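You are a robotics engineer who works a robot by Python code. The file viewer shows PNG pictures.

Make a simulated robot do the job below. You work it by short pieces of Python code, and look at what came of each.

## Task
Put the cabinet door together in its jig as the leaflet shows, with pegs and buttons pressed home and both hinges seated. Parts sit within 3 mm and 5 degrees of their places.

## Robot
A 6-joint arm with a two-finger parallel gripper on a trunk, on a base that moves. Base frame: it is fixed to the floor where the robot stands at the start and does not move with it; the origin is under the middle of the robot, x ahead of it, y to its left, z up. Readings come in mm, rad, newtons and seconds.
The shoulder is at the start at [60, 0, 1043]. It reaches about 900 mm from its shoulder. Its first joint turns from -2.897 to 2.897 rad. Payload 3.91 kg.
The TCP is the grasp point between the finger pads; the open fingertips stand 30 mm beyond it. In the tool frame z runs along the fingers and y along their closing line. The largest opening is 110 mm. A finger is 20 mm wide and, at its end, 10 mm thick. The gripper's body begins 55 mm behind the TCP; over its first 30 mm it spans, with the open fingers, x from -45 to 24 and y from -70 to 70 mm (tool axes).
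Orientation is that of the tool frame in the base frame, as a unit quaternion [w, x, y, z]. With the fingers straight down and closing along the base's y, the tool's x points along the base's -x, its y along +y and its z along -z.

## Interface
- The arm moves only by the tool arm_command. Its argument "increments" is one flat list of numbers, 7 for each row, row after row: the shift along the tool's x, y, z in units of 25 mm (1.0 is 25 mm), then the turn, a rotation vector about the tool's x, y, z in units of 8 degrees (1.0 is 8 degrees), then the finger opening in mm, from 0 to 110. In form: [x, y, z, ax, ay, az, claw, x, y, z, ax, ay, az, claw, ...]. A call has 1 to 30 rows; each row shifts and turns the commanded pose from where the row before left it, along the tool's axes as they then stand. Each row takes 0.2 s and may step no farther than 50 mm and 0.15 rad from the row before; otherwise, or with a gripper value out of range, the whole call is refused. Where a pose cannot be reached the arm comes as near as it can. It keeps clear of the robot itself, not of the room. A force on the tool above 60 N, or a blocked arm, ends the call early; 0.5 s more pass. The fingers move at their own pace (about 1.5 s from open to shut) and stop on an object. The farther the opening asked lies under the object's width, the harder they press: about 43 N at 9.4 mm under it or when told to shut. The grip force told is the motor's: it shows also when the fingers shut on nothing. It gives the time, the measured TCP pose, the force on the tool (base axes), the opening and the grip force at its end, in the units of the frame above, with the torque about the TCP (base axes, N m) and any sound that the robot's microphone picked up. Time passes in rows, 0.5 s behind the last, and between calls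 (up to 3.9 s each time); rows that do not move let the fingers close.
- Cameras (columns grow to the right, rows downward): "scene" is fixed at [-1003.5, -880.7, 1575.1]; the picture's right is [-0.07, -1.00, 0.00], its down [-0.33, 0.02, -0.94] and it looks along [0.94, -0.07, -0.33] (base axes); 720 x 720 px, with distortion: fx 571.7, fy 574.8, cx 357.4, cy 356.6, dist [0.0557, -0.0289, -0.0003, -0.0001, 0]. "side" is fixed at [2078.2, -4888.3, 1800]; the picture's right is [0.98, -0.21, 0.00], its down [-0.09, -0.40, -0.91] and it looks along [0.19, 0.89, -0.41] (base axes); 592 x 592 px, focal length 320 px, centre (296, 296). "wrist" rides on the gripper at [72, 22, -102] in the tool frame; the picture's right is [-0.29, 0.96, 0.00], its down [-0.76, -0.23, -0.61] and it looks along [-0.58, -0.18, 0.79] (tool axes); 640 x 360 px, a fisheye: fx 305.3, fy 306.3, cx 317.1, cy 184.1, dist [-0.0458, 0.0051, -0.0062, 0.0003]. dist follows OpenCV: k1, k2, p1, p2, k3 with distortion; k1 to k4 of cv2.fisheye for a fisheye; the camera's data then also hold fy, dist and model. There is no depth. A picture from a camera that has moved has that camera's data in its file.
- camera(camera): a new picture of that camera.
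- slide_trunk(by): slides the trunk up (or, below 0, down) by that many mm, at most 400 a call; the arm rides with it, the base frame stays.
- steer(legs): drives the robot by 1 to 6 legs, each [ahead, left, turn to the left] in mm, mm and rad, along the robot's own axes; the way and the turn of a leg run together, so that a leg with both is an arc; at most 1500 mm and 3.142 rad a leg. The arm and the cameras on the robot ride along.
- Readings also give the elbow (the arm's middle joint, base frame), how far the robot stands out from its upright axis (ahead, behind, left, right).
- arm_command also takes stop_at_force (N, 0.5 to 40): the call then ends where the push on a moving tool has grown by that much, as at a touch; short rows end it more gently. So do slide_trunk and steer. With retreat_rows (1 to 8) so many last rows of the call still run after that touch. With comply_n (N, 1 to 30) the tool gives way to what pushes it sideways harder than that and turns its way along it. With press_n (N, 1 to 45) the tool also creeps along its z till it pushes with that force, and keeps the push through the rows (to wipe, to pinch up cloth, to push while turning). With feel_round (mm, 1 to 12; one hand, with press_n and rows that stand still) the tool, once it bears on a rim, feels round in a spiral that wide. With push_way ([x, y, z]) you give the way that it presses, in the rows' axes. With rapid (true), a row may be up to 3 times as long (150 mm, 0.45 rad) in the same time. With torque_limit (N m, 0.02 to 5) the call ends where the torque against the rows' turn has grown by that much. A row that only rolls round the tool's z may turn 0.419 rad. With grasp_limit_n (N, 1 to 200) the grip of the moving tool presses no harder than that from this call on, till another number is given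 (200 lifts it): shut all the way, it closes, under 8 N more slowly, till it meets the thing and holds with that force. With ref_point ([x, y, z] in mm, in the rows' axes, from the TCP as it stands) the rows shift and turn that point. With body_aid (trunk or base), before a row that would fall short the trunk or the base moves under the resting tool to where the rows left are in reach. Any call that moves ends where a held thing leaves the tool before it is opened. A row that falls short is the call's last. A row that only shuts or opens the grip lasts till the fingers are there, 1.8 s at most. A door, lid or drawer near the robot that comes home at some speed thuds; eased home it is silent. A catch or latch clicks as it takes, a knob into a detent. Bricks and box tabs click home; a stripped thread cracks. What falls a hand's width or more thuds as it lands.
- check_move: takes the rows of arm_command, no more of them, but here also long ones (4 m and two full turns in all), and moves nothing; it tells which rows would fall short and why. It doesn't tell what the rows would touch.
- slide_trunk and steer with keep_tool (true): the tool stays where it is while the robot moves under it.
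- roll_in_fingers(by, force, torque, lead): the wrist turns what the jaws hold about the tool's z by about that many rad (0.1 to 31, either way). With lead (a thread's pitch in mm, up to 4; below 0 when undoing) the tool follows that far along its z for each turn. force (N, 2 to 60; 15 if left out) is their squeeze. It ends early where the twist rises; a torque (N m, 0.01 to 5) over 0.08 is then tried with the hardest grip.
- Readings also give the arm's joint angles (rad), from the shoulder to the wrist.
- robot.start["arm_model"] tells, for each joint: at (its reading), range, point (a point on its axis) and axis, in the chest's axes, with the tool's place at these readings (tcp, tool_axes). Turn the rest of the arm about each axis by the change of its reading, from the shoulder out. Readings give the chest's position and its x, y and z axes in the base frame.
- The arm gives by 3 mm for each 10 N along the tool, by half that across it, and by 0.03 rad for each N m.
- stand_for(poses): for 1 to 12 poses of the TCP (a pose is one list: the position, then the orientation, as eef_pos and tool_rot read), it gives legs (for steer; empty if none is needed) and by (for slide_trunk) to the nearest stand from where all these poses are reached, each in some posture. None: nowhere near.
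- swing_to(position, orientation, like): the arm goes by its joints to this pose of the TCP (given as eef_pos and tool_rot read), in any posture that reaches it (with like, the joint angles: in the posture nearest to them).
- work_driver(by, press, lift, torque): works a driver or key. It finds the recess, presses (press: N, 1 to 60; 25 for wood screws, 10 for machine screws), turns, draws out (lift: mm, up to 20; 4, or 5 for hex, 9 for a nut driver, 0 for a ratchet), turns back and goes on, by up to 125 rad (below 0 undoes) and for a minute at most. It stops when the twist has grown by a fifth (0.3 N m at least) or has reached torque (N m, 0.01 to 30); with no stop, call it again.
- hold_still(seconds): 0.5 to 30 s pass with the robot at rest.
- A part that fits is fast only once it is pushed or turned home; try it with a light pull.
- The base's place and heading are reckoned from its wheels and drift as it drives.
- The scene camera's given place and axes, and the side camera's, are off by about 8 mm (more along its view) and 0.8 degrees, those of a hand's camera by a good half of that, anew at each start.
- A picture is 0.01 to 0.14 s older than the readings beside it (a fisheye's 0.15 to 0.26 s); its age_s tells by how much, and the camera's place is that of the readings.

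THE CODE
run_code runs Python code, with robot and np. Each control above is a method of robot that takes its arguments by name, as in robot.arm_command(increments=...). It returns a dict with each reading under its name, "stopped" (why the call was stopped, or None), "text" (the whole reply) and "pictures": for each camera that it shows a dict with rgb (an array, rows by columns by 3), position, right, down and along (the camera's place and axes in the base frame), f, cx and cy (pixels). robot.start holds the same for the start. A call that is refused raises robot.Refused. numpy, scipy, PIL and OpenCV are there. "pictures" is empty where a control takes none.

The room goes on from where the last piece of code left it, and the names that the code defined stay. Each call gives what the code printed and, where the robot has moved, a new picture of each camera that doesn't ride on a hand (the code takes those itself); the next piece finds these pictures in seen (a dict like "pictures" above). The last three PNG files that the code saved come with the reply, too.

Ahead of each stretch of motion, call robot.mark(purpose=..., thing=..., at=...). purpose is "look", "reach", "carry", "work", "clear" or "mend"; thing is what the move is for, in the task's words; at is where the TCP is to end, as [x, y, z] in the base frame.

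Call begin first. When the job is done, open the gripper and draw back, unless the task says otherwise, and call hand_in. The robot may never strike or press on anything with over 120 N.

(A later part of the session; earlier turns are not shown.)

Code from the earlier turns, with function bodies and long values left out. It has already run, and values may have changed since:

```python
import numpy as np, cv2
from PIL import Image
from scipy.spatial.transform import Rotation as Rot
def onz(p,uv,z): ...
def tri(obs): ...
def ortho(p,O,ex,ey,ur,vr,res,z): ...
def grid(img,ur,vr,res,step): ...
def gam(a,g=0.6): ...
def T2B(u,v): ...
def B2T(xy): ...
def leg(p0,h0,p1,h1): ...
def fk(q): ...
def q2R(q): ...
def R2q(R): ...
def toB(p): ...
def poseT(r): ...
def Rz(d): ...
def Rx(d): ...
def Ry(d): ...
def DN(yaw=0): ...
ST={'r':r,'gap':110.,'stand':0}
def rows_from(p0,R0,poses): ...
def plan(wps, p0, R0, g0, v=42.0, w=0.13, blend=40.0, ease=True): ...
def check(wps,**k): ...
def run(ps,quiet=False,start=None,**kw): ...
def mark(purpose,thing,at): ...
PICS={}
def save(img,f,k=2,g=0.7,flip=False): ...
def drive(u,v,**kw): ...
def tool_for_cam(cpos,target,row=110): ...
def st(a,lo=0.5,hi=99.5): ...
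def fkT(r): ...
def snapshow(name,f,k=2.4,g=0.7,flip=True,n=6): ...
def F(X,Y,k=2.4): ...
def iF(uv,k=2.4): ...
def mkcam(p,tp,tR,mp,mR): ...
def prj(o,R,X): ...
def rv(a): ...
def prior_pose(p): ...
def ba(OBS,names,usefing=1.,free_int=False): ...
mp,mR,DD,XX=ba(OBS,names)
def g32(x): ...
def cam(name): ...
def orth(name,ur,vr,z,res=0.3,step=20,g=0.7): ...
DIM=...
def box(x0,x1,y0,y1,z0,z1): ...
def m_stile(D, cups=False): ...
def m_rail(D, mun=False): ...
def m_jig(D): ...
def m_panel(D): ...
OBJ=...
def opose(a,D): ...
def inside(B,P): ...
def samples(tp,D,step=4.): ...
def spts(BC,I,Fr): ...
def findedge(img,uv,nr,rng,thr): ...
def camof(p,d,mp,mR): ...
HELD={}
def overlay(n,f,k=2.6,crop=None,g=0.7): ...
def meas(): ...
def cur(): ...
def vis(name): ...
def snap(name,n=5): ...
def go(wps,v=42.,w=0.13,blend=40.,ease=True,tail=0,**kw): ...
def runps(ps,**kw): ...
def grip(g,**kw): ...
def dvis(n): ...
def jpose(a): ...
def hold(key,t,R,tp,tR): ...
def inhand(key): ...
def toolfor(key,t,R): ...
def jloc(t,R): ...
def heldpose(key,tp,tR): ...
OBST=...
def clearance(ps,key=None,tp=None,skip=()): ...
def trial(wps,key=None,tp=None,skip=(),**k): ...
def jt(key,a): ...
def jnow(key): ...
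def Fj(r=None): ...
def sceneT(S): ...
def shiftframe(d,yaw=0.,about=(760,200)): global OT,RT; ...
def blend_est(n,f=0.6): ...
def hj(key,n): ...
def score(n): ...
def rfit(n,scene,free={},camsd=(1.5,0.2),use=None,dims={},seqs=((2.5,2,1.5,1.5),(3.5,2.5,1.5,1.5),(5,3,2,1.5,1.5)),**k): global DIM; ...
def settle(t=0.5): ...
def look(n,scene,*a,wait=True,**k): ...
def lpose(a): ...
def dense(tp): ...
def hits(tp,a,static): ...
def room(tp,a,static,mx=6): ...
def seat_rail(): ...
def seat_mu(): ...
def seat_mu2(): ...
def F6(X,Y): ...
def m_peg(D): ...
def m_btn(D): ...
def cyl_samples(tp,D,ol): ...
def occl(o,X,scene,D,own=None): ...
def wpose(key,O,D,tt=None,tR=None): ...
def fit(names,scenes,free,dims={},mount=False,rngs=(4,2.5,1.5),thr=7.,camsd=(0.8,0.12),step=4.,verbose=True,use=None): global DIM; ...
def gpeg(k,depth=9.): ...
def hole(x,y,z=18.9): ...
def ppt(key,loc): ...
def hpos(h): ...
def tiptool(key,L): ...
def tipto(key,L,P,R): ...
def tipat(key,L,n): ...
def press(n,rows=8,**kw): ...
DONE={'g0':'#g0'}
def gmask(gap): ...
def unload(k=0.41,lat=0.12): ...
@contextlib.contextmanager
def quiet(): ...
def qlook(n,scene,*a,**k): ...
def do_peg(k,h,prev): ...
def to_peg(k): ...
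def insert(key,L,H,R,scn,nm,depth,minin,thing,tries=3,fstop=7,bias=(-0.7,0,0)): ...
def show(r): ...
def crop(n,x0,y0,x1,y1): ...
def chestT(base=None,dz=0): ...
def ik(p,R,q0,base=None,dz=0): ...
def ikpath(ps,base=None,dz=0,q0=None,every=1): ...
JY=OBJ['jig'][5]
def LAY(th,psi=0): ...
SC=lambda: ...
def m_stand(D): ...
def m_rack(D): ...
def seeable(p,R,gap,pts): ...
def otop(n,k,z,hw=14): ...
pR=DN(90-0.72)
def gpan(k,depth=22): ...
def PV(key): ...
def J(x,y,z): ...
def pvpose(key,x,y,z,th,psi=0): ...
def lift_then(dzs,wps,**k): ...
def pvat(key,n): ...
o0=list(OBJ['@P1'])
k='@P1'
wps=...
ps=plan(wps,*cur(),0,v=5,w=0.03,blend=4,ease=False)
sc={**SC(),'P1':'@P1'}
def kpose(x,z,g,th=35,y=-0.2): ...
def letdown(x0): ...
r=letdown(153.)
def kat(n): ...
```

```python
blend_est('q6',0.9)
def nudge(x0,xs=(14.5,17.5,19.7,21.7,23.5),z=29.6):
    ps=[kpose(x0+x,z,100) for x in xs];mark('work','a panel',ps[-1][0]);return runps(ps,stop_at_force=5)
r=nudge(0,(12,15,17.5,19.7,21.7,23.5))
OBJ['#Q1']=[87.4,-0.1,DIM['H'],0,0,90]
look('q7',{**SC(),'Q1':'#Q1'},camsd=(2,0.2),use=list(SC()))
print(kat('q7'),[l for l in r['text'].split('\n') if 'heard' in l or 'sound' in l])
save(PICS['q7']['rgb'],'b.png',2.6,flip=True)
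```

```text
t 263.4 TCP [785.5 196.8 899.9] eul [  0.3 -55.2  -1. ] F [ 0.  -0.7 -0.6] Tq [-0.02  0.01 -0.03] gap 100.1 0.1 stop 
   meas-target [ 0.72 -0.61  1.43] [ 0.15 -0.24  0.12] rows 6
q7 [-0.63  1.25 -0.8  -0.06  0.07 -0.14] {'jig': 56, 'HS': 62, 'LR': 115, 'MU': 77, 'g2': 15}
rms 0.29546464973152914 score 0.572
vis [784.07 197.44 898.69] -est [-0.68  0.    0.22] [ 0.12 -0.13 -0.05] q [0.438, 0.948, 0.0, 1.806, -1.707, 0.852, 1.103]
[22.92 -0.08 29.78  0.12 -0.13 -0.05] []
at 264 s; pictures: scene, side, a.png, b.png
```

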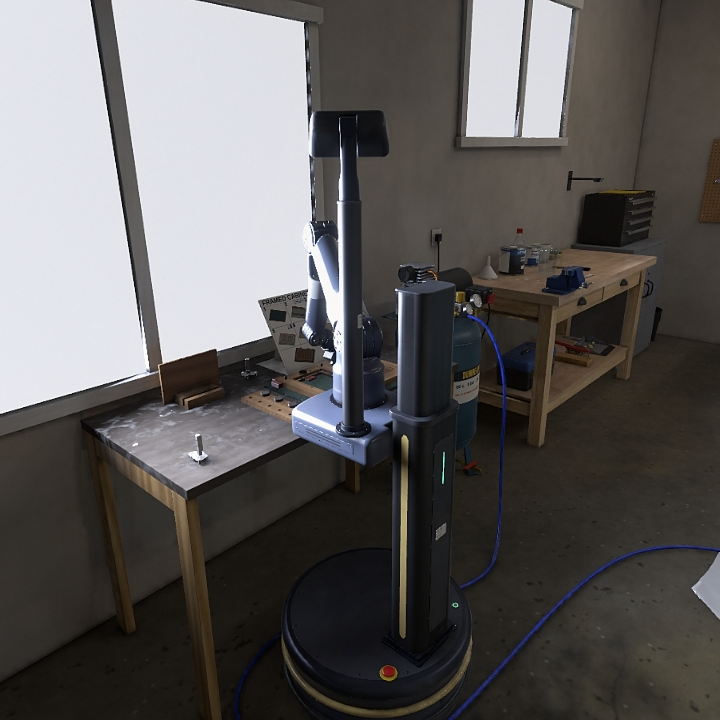

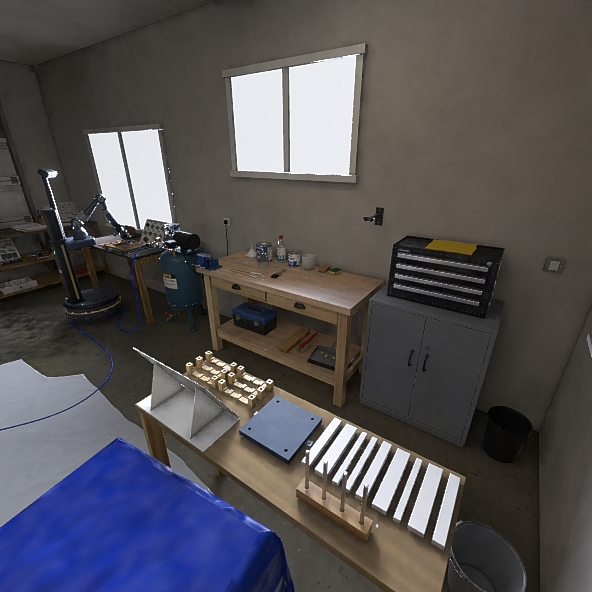

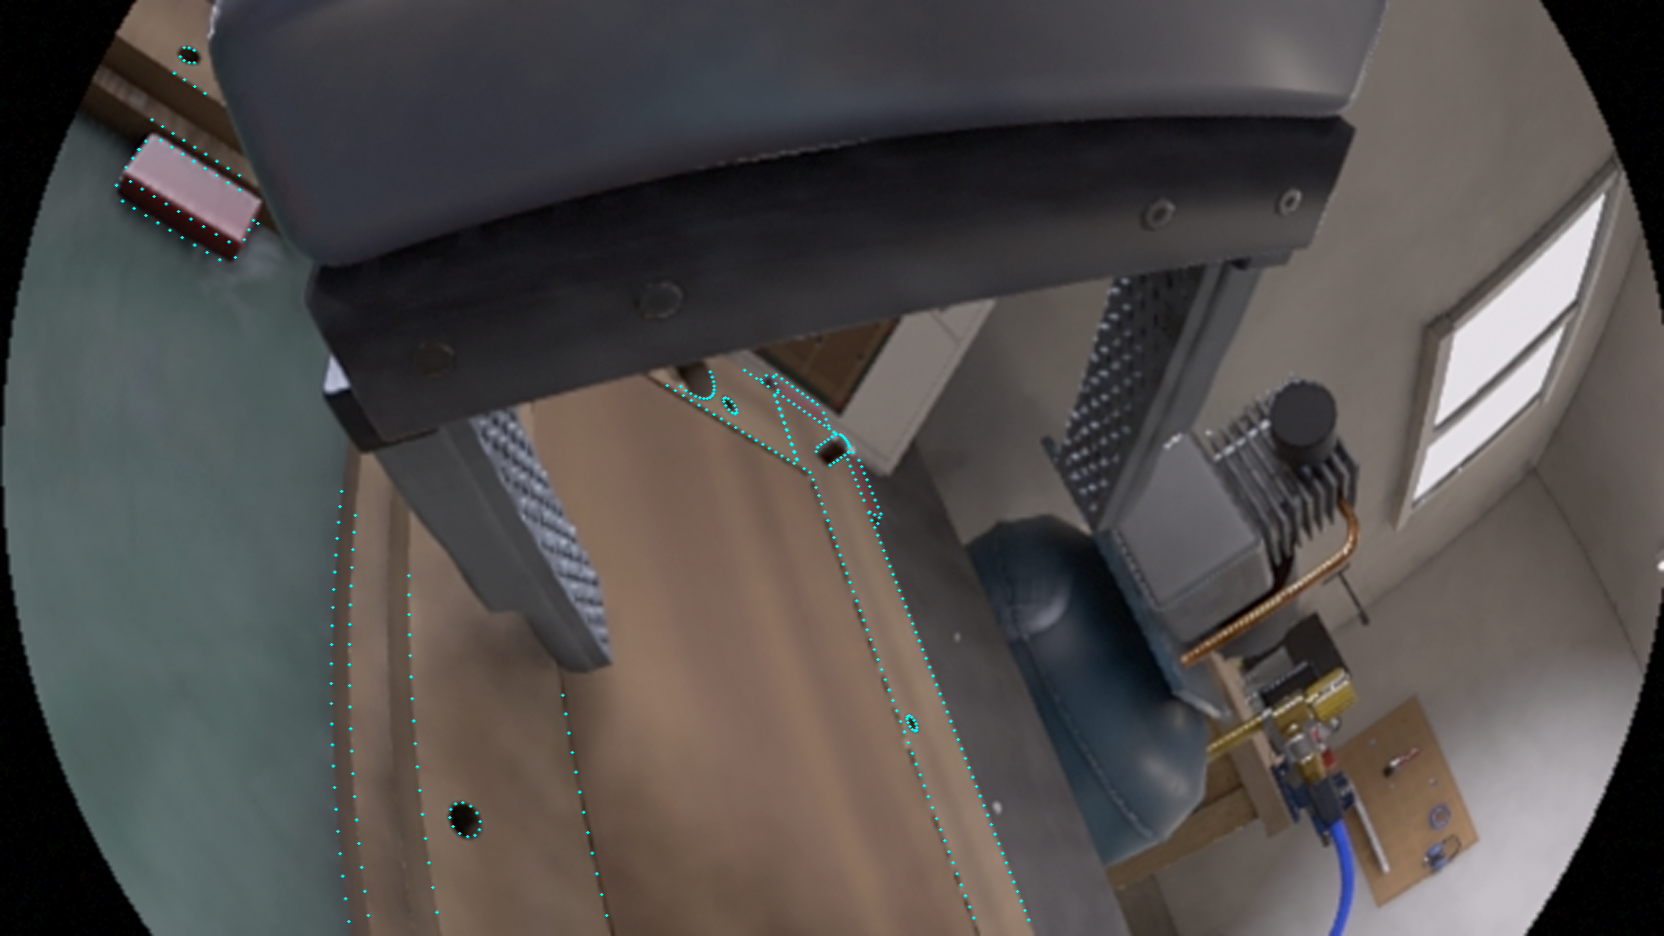

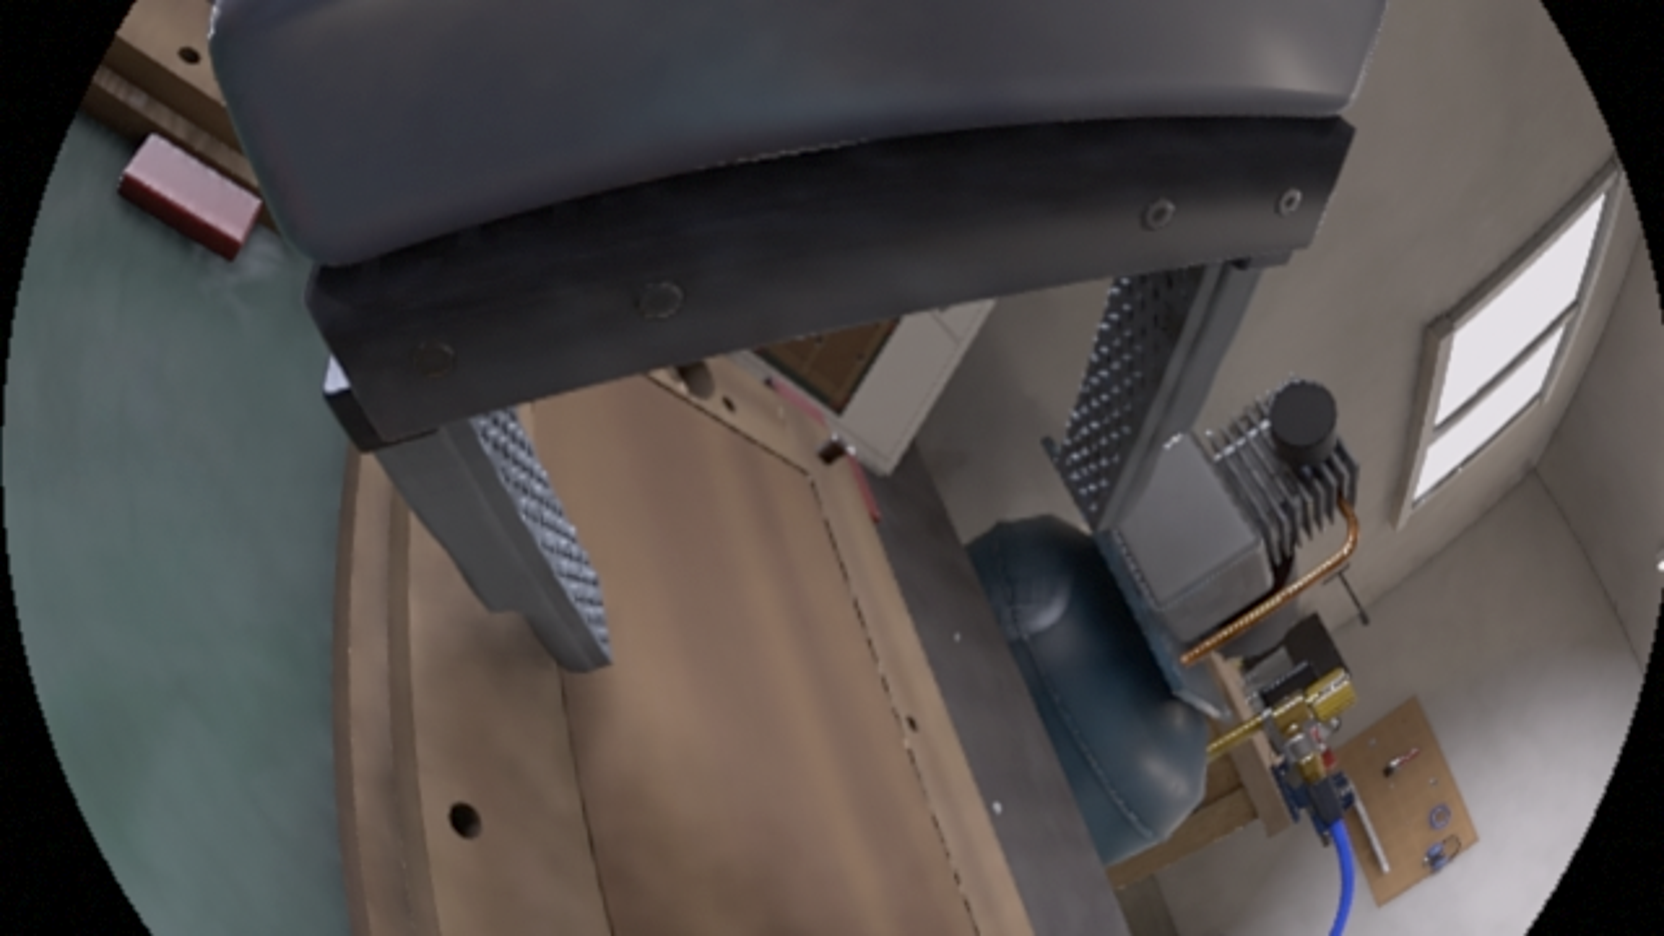

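```python
DONE['Q1']='#Q1'
RKS={'P2':'P2','RK':'RK'}
p0,R0=cur();gp=gpan('P2')
wps=[(p0+[-40,0,45],LAY(40,2),40),((545,240,1020),LAY(68,30),40),(gp+[12,-22,66],pR,40),(gp+[0,0,45],pR,40),(gp,pR,40)]
trial(wps,v=42,w=0.13,blend=30,skip=())
ps=plan(wps,*cur(),100,v=42,w=0.13,blend=30)
ikpath(ps,every=2)
```

```text
clearance {'hingeA': (326, 11), 'hingeB': (145, 12), 'pegs': (157, 8), 'P2': (13, 17), 'rack': (91, 18), 'frame': (32, 0), 'chest': (126, 0), 'armbase': (167, 4), 'leaflet': (178, 0)}
19 every row is in reach
0 [770. 197. 915.] [ 0.41  0.88  1.85 -1.64  0.83  1.05] err 0.0 dq 0.07 wrist [ 605.  198. 1038.] elbow [ 561.   99. 1357.]
2 [707. 205. 958.] [ 0.31  0.67  1.93 -1.37  0.72  0.74] err 0.0 dq 0.17 wrist [ 563.  192. 1104.] elbow [ 517.   52. 1407.]
4 [635. 221. 985.] [ 0.19  0.51  1.95 -1.01  0.66  0.32] err 0.0 dq 0.22 wrist [ 522.  193. 1154.] elbow [ 485.    9. 1434.]
6 [ 564.  236. 1013.] [ 0.09  0.4   1.91 -0.6   0.69 -0.11] err 0.0 dq 0.21 wrist [ 487.  200. 1199.] elbow [ 466.  -25. 1449.]
8 [ 511.  279. 1020.] [-0.    0.46  1.77 -0.39  0.77 -0.42] err 0.0 dq 0.14 wrist [ 456.  243. 1214.] elbow [ 456.   -6. 1442.]
10 [ 464.  333. 1019.] [-0.07  0.58  1.56 -0.25  0.87 -0.7 ] err 0.0 dq 0.14 wrist [ 427.  301. 1218.] elbow [ 444.   34. 1423.]
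12 [ 418.  386. 1019.] [-0.12  0.72  1.31 -0.14  1.02 -0.96] err 0.0 dq 0.13 wrist [ 396.  363. 1221.] elbow [ 430.   76. 1396.]
14 [ 371.  440. 1018.] [-0.17  0.89  0.99 -0.05  1.21 -1.2 ] err 0.0 dq 0.17 wrist [ 363.  428. 1223.] elbow [ 413.  122. 1354.]
16 [ 329.  494. 1006.] [-0.2   1.13  0.57  0.    1.44 -1.36] err 0.0 dq 0.22 wrist [ 329.  494. 1211.] elbow [ 393.  171. 1284.]
18 [323. 503. 952.] [-0.21  1.23  0.54  0.    1.37 -1.36] err 0.0 dq 0.03 wrist [ 323.  503. 1157.] elbow [ 388.  187. 1252.]
at 264 s; pictures: scene, side
```

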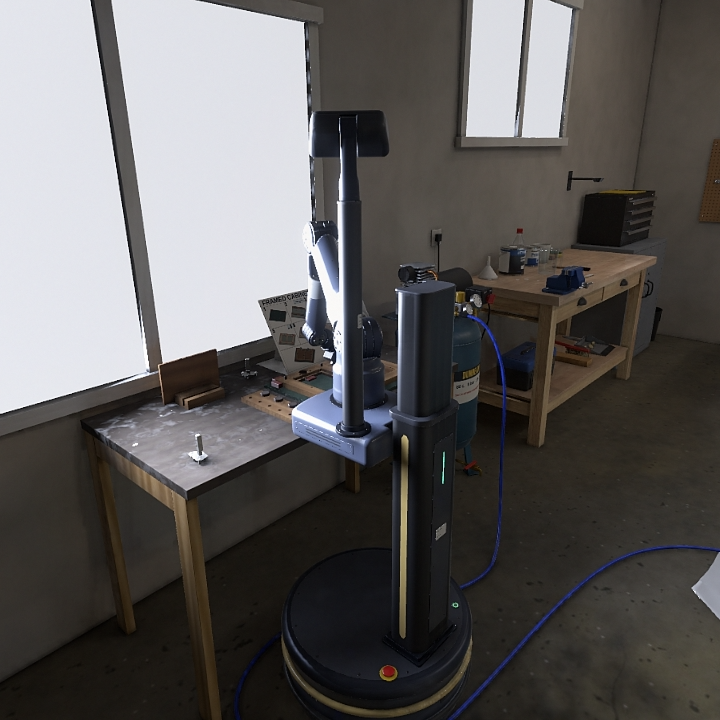

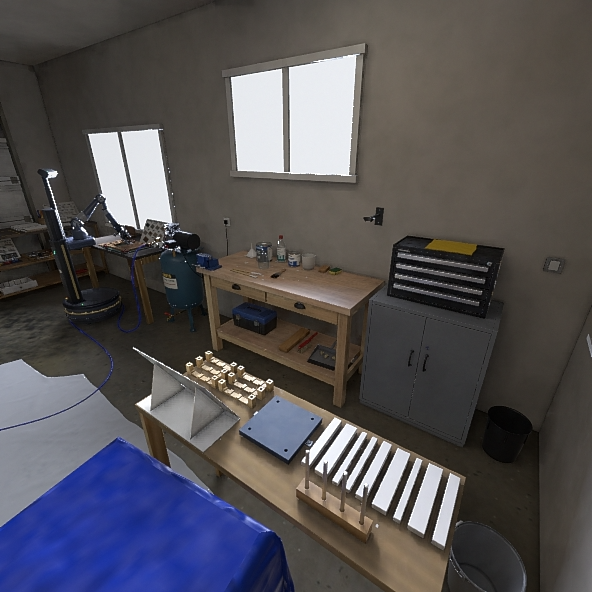

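```python
DD['q3']=DD['q2']+[1.9,0,0,0,0,0]
print(tri([(cam('q1'),F6(1213,473)),(cam('q3'),F6(1336,412))]))
print(tri([(cam('q1'),F6(1168,410)),(cam('q3'),F6(1266,323))]))
for X in [(1240,469),(1213,473)]: print(onz(cam('q1'),F6(*X),880))
Image.fromarray(np.array(orth('q1',(100,500),(480,720),870,res=0.4,step=20,g=0.6))).save('a.png')
Image.fromarray(np.array(orth('q3',(100,500),(480,720),870,res=0.4,step=20,g=0.6))).save('b.png')
```

```text
(array([297.79, 638.15, 875.06]), [0.85, 0.85])
(array([253.43, 634.98, 877.66]), [0.14, 0.14])
[[302.56 651.67 880.  ]]
[[299.29 634.22 880.  ]]
at 264 s; pictures: a.png, b.png
```

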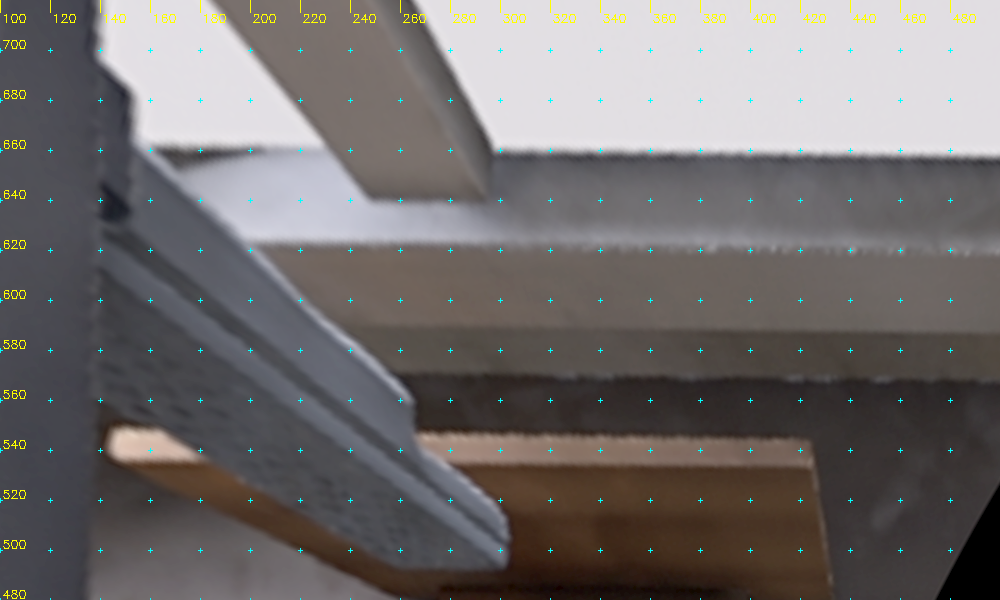

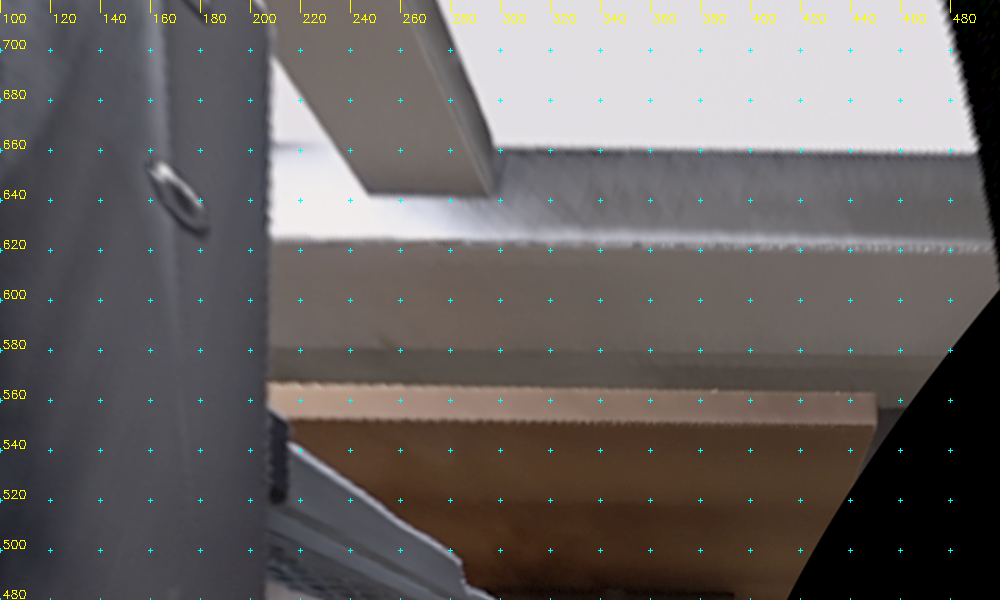

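```python
OBST['sill']=(0,1200,612,660,790,878);OBST['window']=(0,1200,634,700,790,2000)
wps=[(p0+[-40,0,45],LAY(40,2),40),((545,240,1020),LAY(68,30),40),(gp+[12,-20,68],pR,40),(gp+[1,-1,46],pR,40)]
ps=plan(wps,*cur(),100,v=42,w=0.13,blend=30)+[(gp+[0,0,d],pR,40) for d in(26,9,0)]
mark('reach','a panel',gp);runps(ps)
look('q8',RKS,camsd=(2,0.15),seqs=((6,4,2.5,1.5,1.5),(4,2.5,1.5,1.5),(2.5,2,1.5,1.5)))
overlay('q8','a.png',4.5,crop=(220,100,540,360),g=0.5)
t,R=vis('q8');print(t,Rot.from_matrix(R@pR.T).as_rotvec(degrees=True));print(R.T@(ppt('P2',[0,0,DIM['PW']])-t))
a=np.concatenate([np.array(orth('q8',(u,u+40),(415,500),830.4,res=0.08,step=5,g=0.5)) for u in(235,375)],1);Image.fromarray(a).save('b.png')
```

```text
t 268.9 TCP [325.  501.7 950.2] eul [-0.2  0.2 89.6] F [ 1.2 -0.1  0.2] Tq [-0.03 -0.01  0.01] gap 39.9 0.1 stop 
   meas-target [ 1.77 -1.68 -1.39] [-0.17 -0.19  0.32] rows 20
q8 [ 1.    0.63  1.    0.01 -0.03 -0.01] {'P2': 77, 'RK': 126}
rms 0.3598973582489884 score 0.556
vis [325.3  502.51 951.32] -est [ 2.1  -0.85 -0.27] [-0.25 -0.24  0.27] q [-0.206, 1.232, 0.0, 0.534, -0.002, 1.379, -1.363]
[325.3  502.51 951.32] [-0.25 -0.24  0.27]
[-2.14 -1.36  7.72]
at 269 s; pictures: scene, side, a.png, b.png
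```

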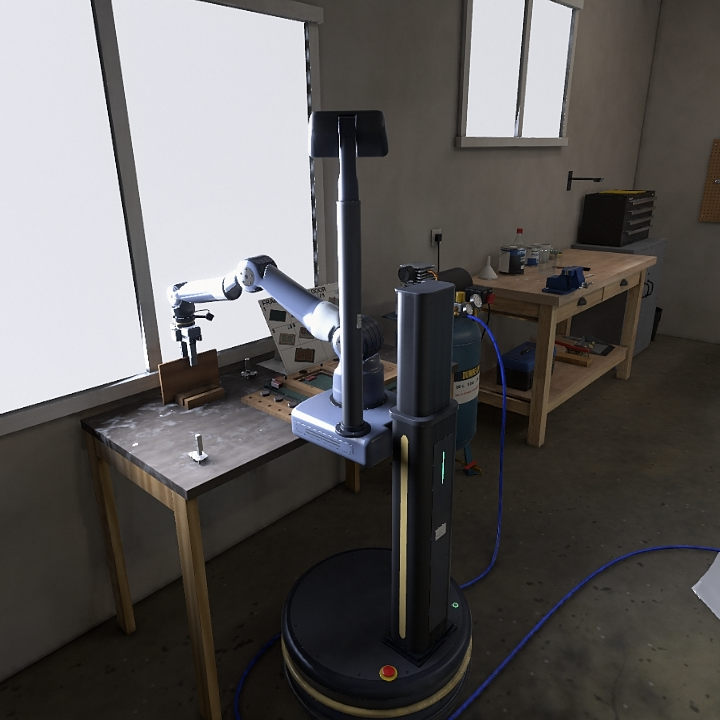

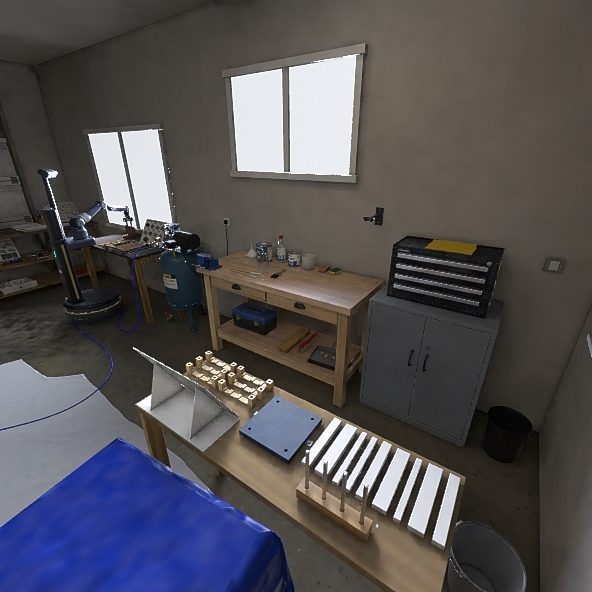

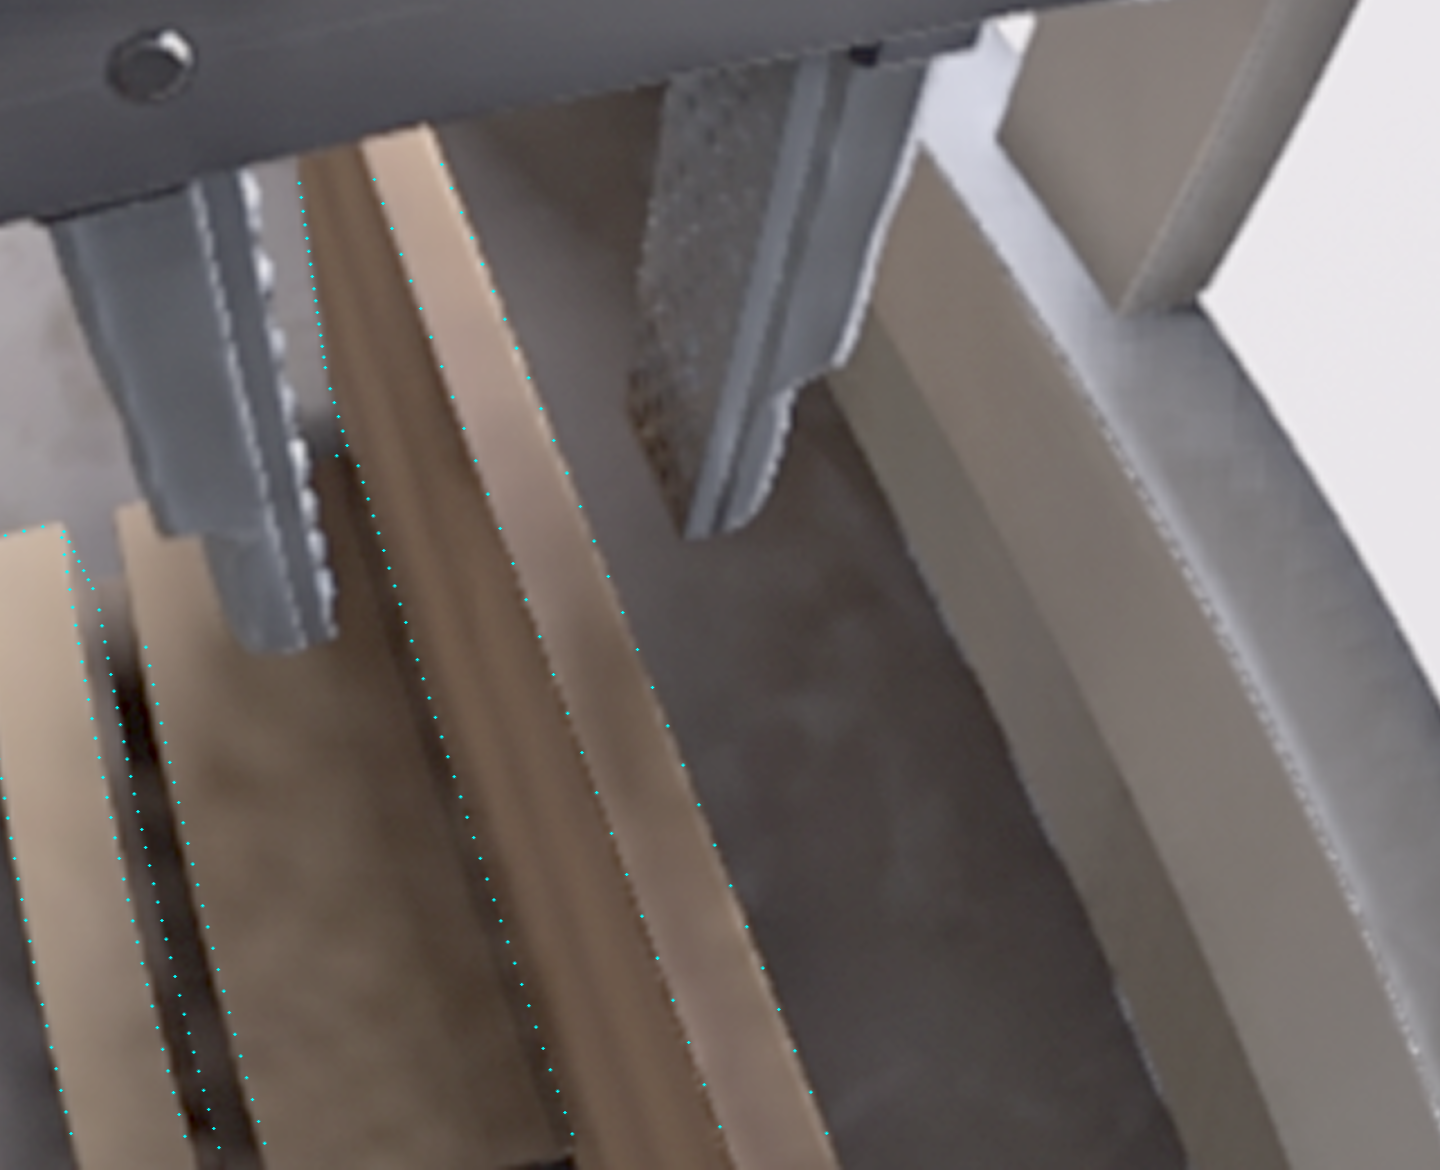

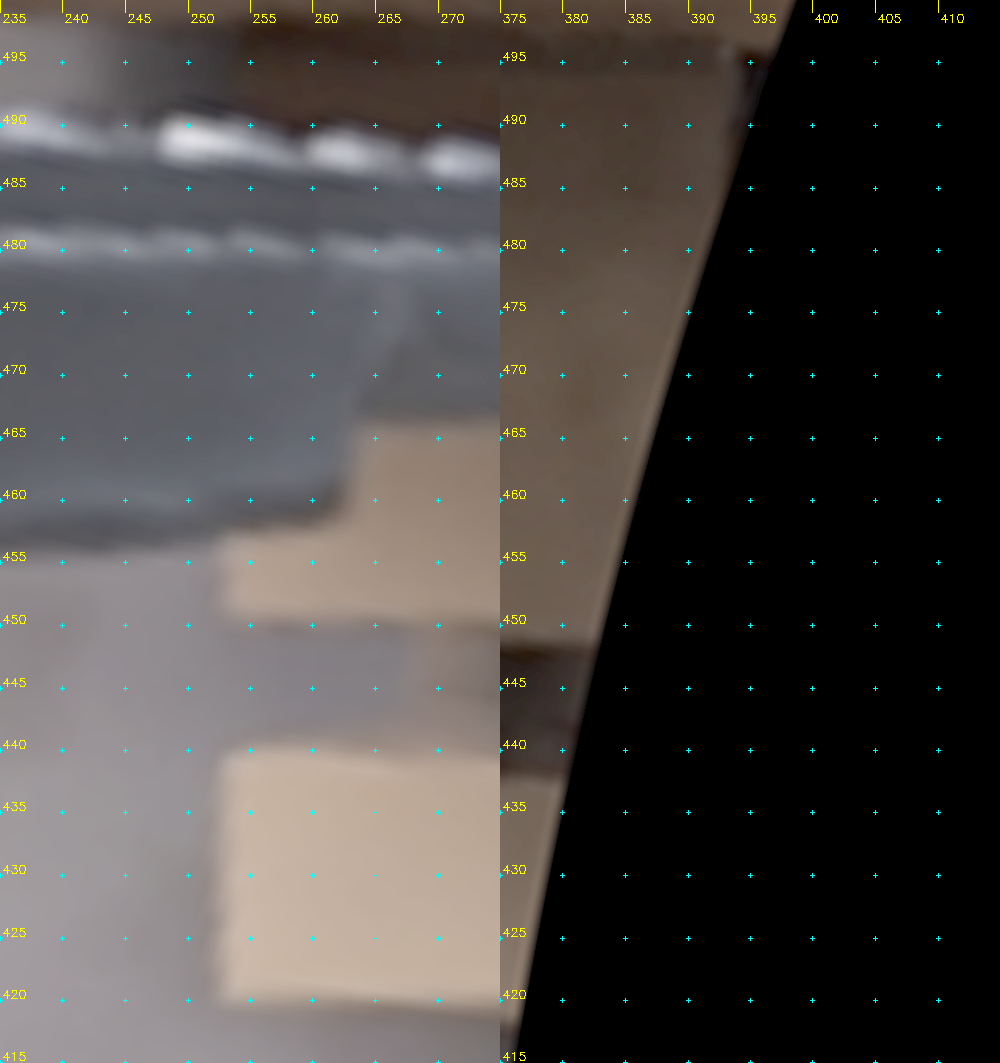

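```python
t,R=vis('q8');t=t+[0.5,0,0]
grip(0)
k='@P2';hold(k,*wpose('P2',OBJ,DIM),t,R);print(OBJ[k],Rot.from_matrix(HELD[k]@np.diag([1.,-1,-1])).as_rotvec(degrees=True))
ry=Rot.from_matrix(HELD[k]@np.diag([1.,-1,-1])).as_rotvec(degrees=True)[1]
HELD[k]=Ry(ry)@np.diag([1.,-1,-1]);OBJ[k][1]=-0.3
def pvpose(key,x,y,z,th,psi=0): R=LAY(th,psi)@np.diag([1.,-1,-1])@HELD[key].T;return J(x,y,z)-R@PV(key),R
def pvat(key,n): t,R=vis(n);return jloc(t+R@PV(key),R@HELD[key]@np.diag([1.,-1,-1])@LAY(35,0).T@Rz(JY))
OBST.pop('P2');ST['est']=(t,R);p0,R0=cur()
X0=-174.8
ps=lift_then((9,25,44),[(p0+[1,-6,66],R0),((350,400,1022),Rz(-14)@pR),pvpose(k,-200,50,66,60,30),pvpose(k,X0+100,1,38,37,15),pvpose(k,X0+121,0,30,35,14)],v=36,w=0.115,blend=45)
clearance(ps,k,'P2');print(len(ps));ikpath(ps,every=2)
for p,R,g in ps:
    t,Ro=heldpose(k,p,R);C=[t+Ro@np.array([s*107,4*y,0]) for s in(-1,1) for y in(-1,)];print(np.round(C).tolist())
print(robot.check_move(increments=rows_from(*cur(),ps))['text'])
```

```text
t 270.4 TCP [325.  502.  950.3] eul [-0.2  0.2 89.6] F [-0.1 -0.1  0.6] Tq [0.03 0.01 0.01] gap 8.3 42.9 stop 
   meas-target [-0.33 -0.55 -1.02] [0.08 0.05 0.05] rows 1
[np.float64(-3.224073888782406), np.float64(-1.8530496948497948), np.float64(146.60012735167282), 0, 0, 0] [ 0.2  -0.24  0.26]
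clearance {'hingeA': (283, 11), 'hingeB': (87, 4), 'pegs': (45, 11), 'rack': (0, 0), 'frame': (0, 20), 'sill': (105, 2), 'window': (61, 2), 'chest': (70, 20), 'armbase': (111, 19), 'leaflet': (102, 20)}
21
0 [326. 503. 960.] [-0.2   1.22  0.53 -0.    1.39 -1.37] err 0.0 dq 0.02 wrist [ 325.  503. 1165.] elbow [ 388.  185. 1256.]
2 [326. 503. 995.] [-0.2   1.18  0.5  -0.    1.46 -1.37] err 0.0 dq 0.04 wrist [ 325.  503. 1200.] elbow [ 390.  179. 1268.]
4 [ 335.  464. 1019.] [-0.2   1.01  0.76 -0.    1.37 -1.28] err 0.0 dq 0.23 wrist [ 334.  465. 1224.] elbow [ 396.  148. 1320.]
6 [ 356.  399. 1021.] [-0.19  0.81  1.12 -0.    1.2  -1.12] err 0.0 dq 0.17 wrist [ 355.  398. 1226.] elbow [ 409.  100. 1374.]
8 [ 387.  355. 1018.] [-0.18  0.67  1.4  -0.13  1.   -0.88] err 0.0 dq 0.13 wrist [ 368.  335. 1221.] elbow [ 417.   58. 1407.]
10 [ 421.  312. 1014.] [-0.17  0.55  1.63 -0.29  0.85 -0.59] err 0.0 dq 0.15 wrist [ 382.  278. 1212.] elbow [ 425.   22. 1428.]
12 [ 456.  269. 1010.] [-0.16  0.46  1.82 -0.5   0.75 -0.24] err 0.0 dq 0.18 wrist [ 395.  225. 1201.] elbow [ 432.   -8. 1442.]
14 [ 491.  228. 1003.] [-0.15  0.4   1.99 -0.75  0.7   0.16] err 0.0 dq 0.2 wrist [ 407.  179. 1184.] elbow [ 436.  -27. 1449.]
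16 [525. 199. 982.] [-0.16  0.46  2.1  -1.09  0.73  0.63] err 0.0 dq 0.24 wrist [ 409.  151. 1144.] elbow [ 432.   -6. 1442.]
18 [559. 178. 952.] [-0.16  0.63  2.16 -1.39  0.86  1.09] err 0.0 dq 0.22 wrist [ 411.  135. 1088.] elbow [ 424.   49. 1414.]
20 [591. 169. 927.] [-0.1   0.79  2.15 -1.56  0.95  1.33] err 0.0 dq 0.06 wrist [ 427.  132. 1045.] elbow [ 430.   96. 1380.]
[[216.0, 499.0, 814.0], [430.0, 497.0, 814.0]]
[[216.0, 499.0, 830.0], [430.0, 497.0, 830.0]]
[[216.0, 499.0, 849.0], [430.0, 497.0, 849.0]]
[[217.0, 493.0, 867.0], [431.0, 491.0, 867.0]]
[[225.0, 470.0, 872.0], [438.0, 450.0, 872.0]]
[[234.0, 446.0, 874.0], [445.0, 408.0, 874.0]]
[[249.0, 426.0, 874.0], [456.0, 369.0, 874.0]]
[[272.0, 419.0, 871.0], [472.0, 344.0, 875.0]]
[[299.0, 413.0, 868.0], [492.0, 320.0, 876.0]]
[[328.0, 407.0, 866.0], [511.0, 295.0, 876.0]]
[[359.0, 399.0, 865.0], [530.0, 271.0, 876.0]]
[[390.0, 390.0, 866.0], [549.0, 246.0, 877.0]]
[[423.0, 379.0, 868.0], [567.0, 221.0, 877.0]]
[[456.0, 367.0, 870.0], [585.0, 196.0, 877.0]]
[[490.0, 354.0, 871.0], [603.0, 172.0, 874.0]]
[[525.0, 343.0, 868.0], [624.0, 153.0, 870.0]]
[[560.0, 333.0, 863.0], [647.0, 138.0, 866.0]]
[[596.0, 324.0, 857.0], [670.0, 124.0, 859.0]]
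[[630.0, 314.0, 852.0], [692.0, 109.0, 853.0]]
[[664.0, 304.0, 846.0], [715.0, 96.0, 846.0]]
[[681.0, 303.0, 840.0], [729.0, 94.0, 840.0]]
every row is in reach
at 270 s; pictures: scene, side
```

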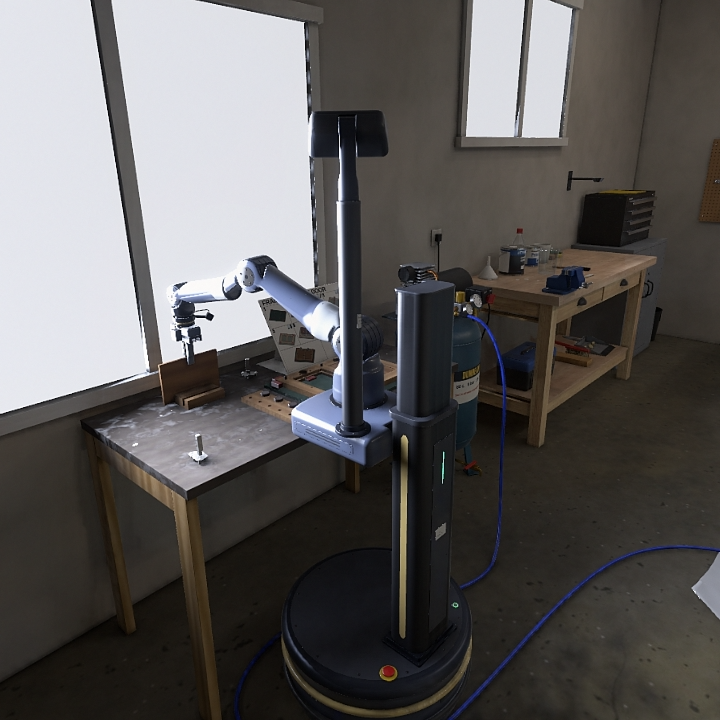

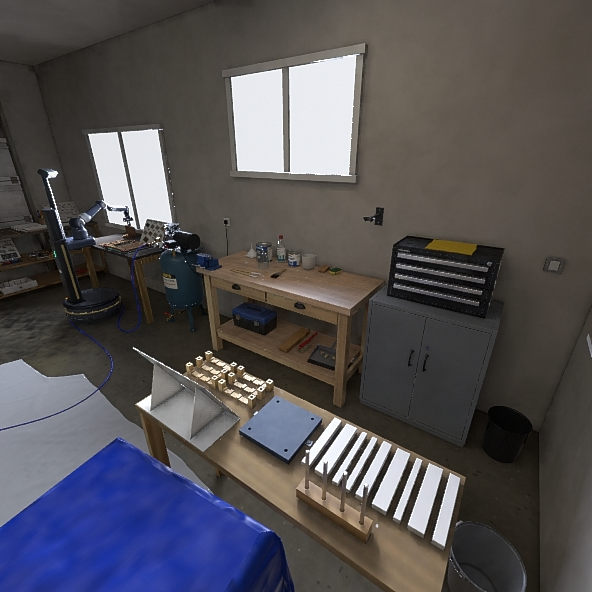

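```python
mark('carry','a panel',pvpose(k,X0+153,0,9.5,35,0)[0])
runps(ps)
sc={**SC(),'P2':'@P2'}
look('q9',sc,camsd=(2.5,0.25),use=[x for x in SC() if x!='Q1'],seqs=((6,4,2.5,1.5,1.5),(4,2.5,1.5,1.5),(2.5,2,1.5,1.5)))
print(pvat(k,'q9')-[X0,0,0,0,0,0],ST['r']['mean force'])
o0=list(OBJ[k]);d=DD['q9'].copy();M_=ST['M']
fit(['q9'],{'q9':{'P2':k}},{k:(0,0.5,0.01,0.6,0.01,0.5)},camsd=(0,0),rngs=(3,2,1.5),thr=4.);overlay('q9','c.png',6,crop=(280,130,440,360),g=0.5);OBJ[k]=o0;DD['q9']=d
```

```text
t 275.6 TCP [589.1 167.5 924.2] eul [ -0.2 -54.5  13.1] F [-0.6  0.1 -1.3] Tq [-0.01  0.08 -0.01] gap 8.3 42.8 stop 
   meas-target [-1.42 -1.83 -3.22] [-0.12  0.53 -0.01] rows 21
q9 [-1.01 -0.31 -0.02 -0.05  0.09 -0.03] {'jig': 52, 'HS': 84, 'RR': 81, 'LR': 83, 'MU': 30, 'PB': 36, 'k1': 69, 'k2': 30, 'g2': 15}
rms 0.2772331096004965 score 0.424
vis [586.85 167.24 924.11] -est [-3.71 -2.09 -3.31] [-0.18  0.59 -0.08] q [-0.113, 0.794, 0.0, 2.154, -1.546, 0.942, 1.33]
   held in jig frame [-56.05  -2.02  28.72  54.38  -0.04 -76.08]
[116.47  -2.59  25.43  -0.04   0.62  13.92] [0.08, 0.41, -1.5]
@P2 [ -3.22  -0.23 146.6   -0.12   0.    -0.1 ] sd [0.   0.17 0.01 0.1  0.01 0.18]
q9 [-1.01 -0.31 -0.02 -0.05  0.09 -0.03] {'P2': 59}
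rms 0.3092744805606633
at 276 s; pictures: scene, side, a.png, c.png
```

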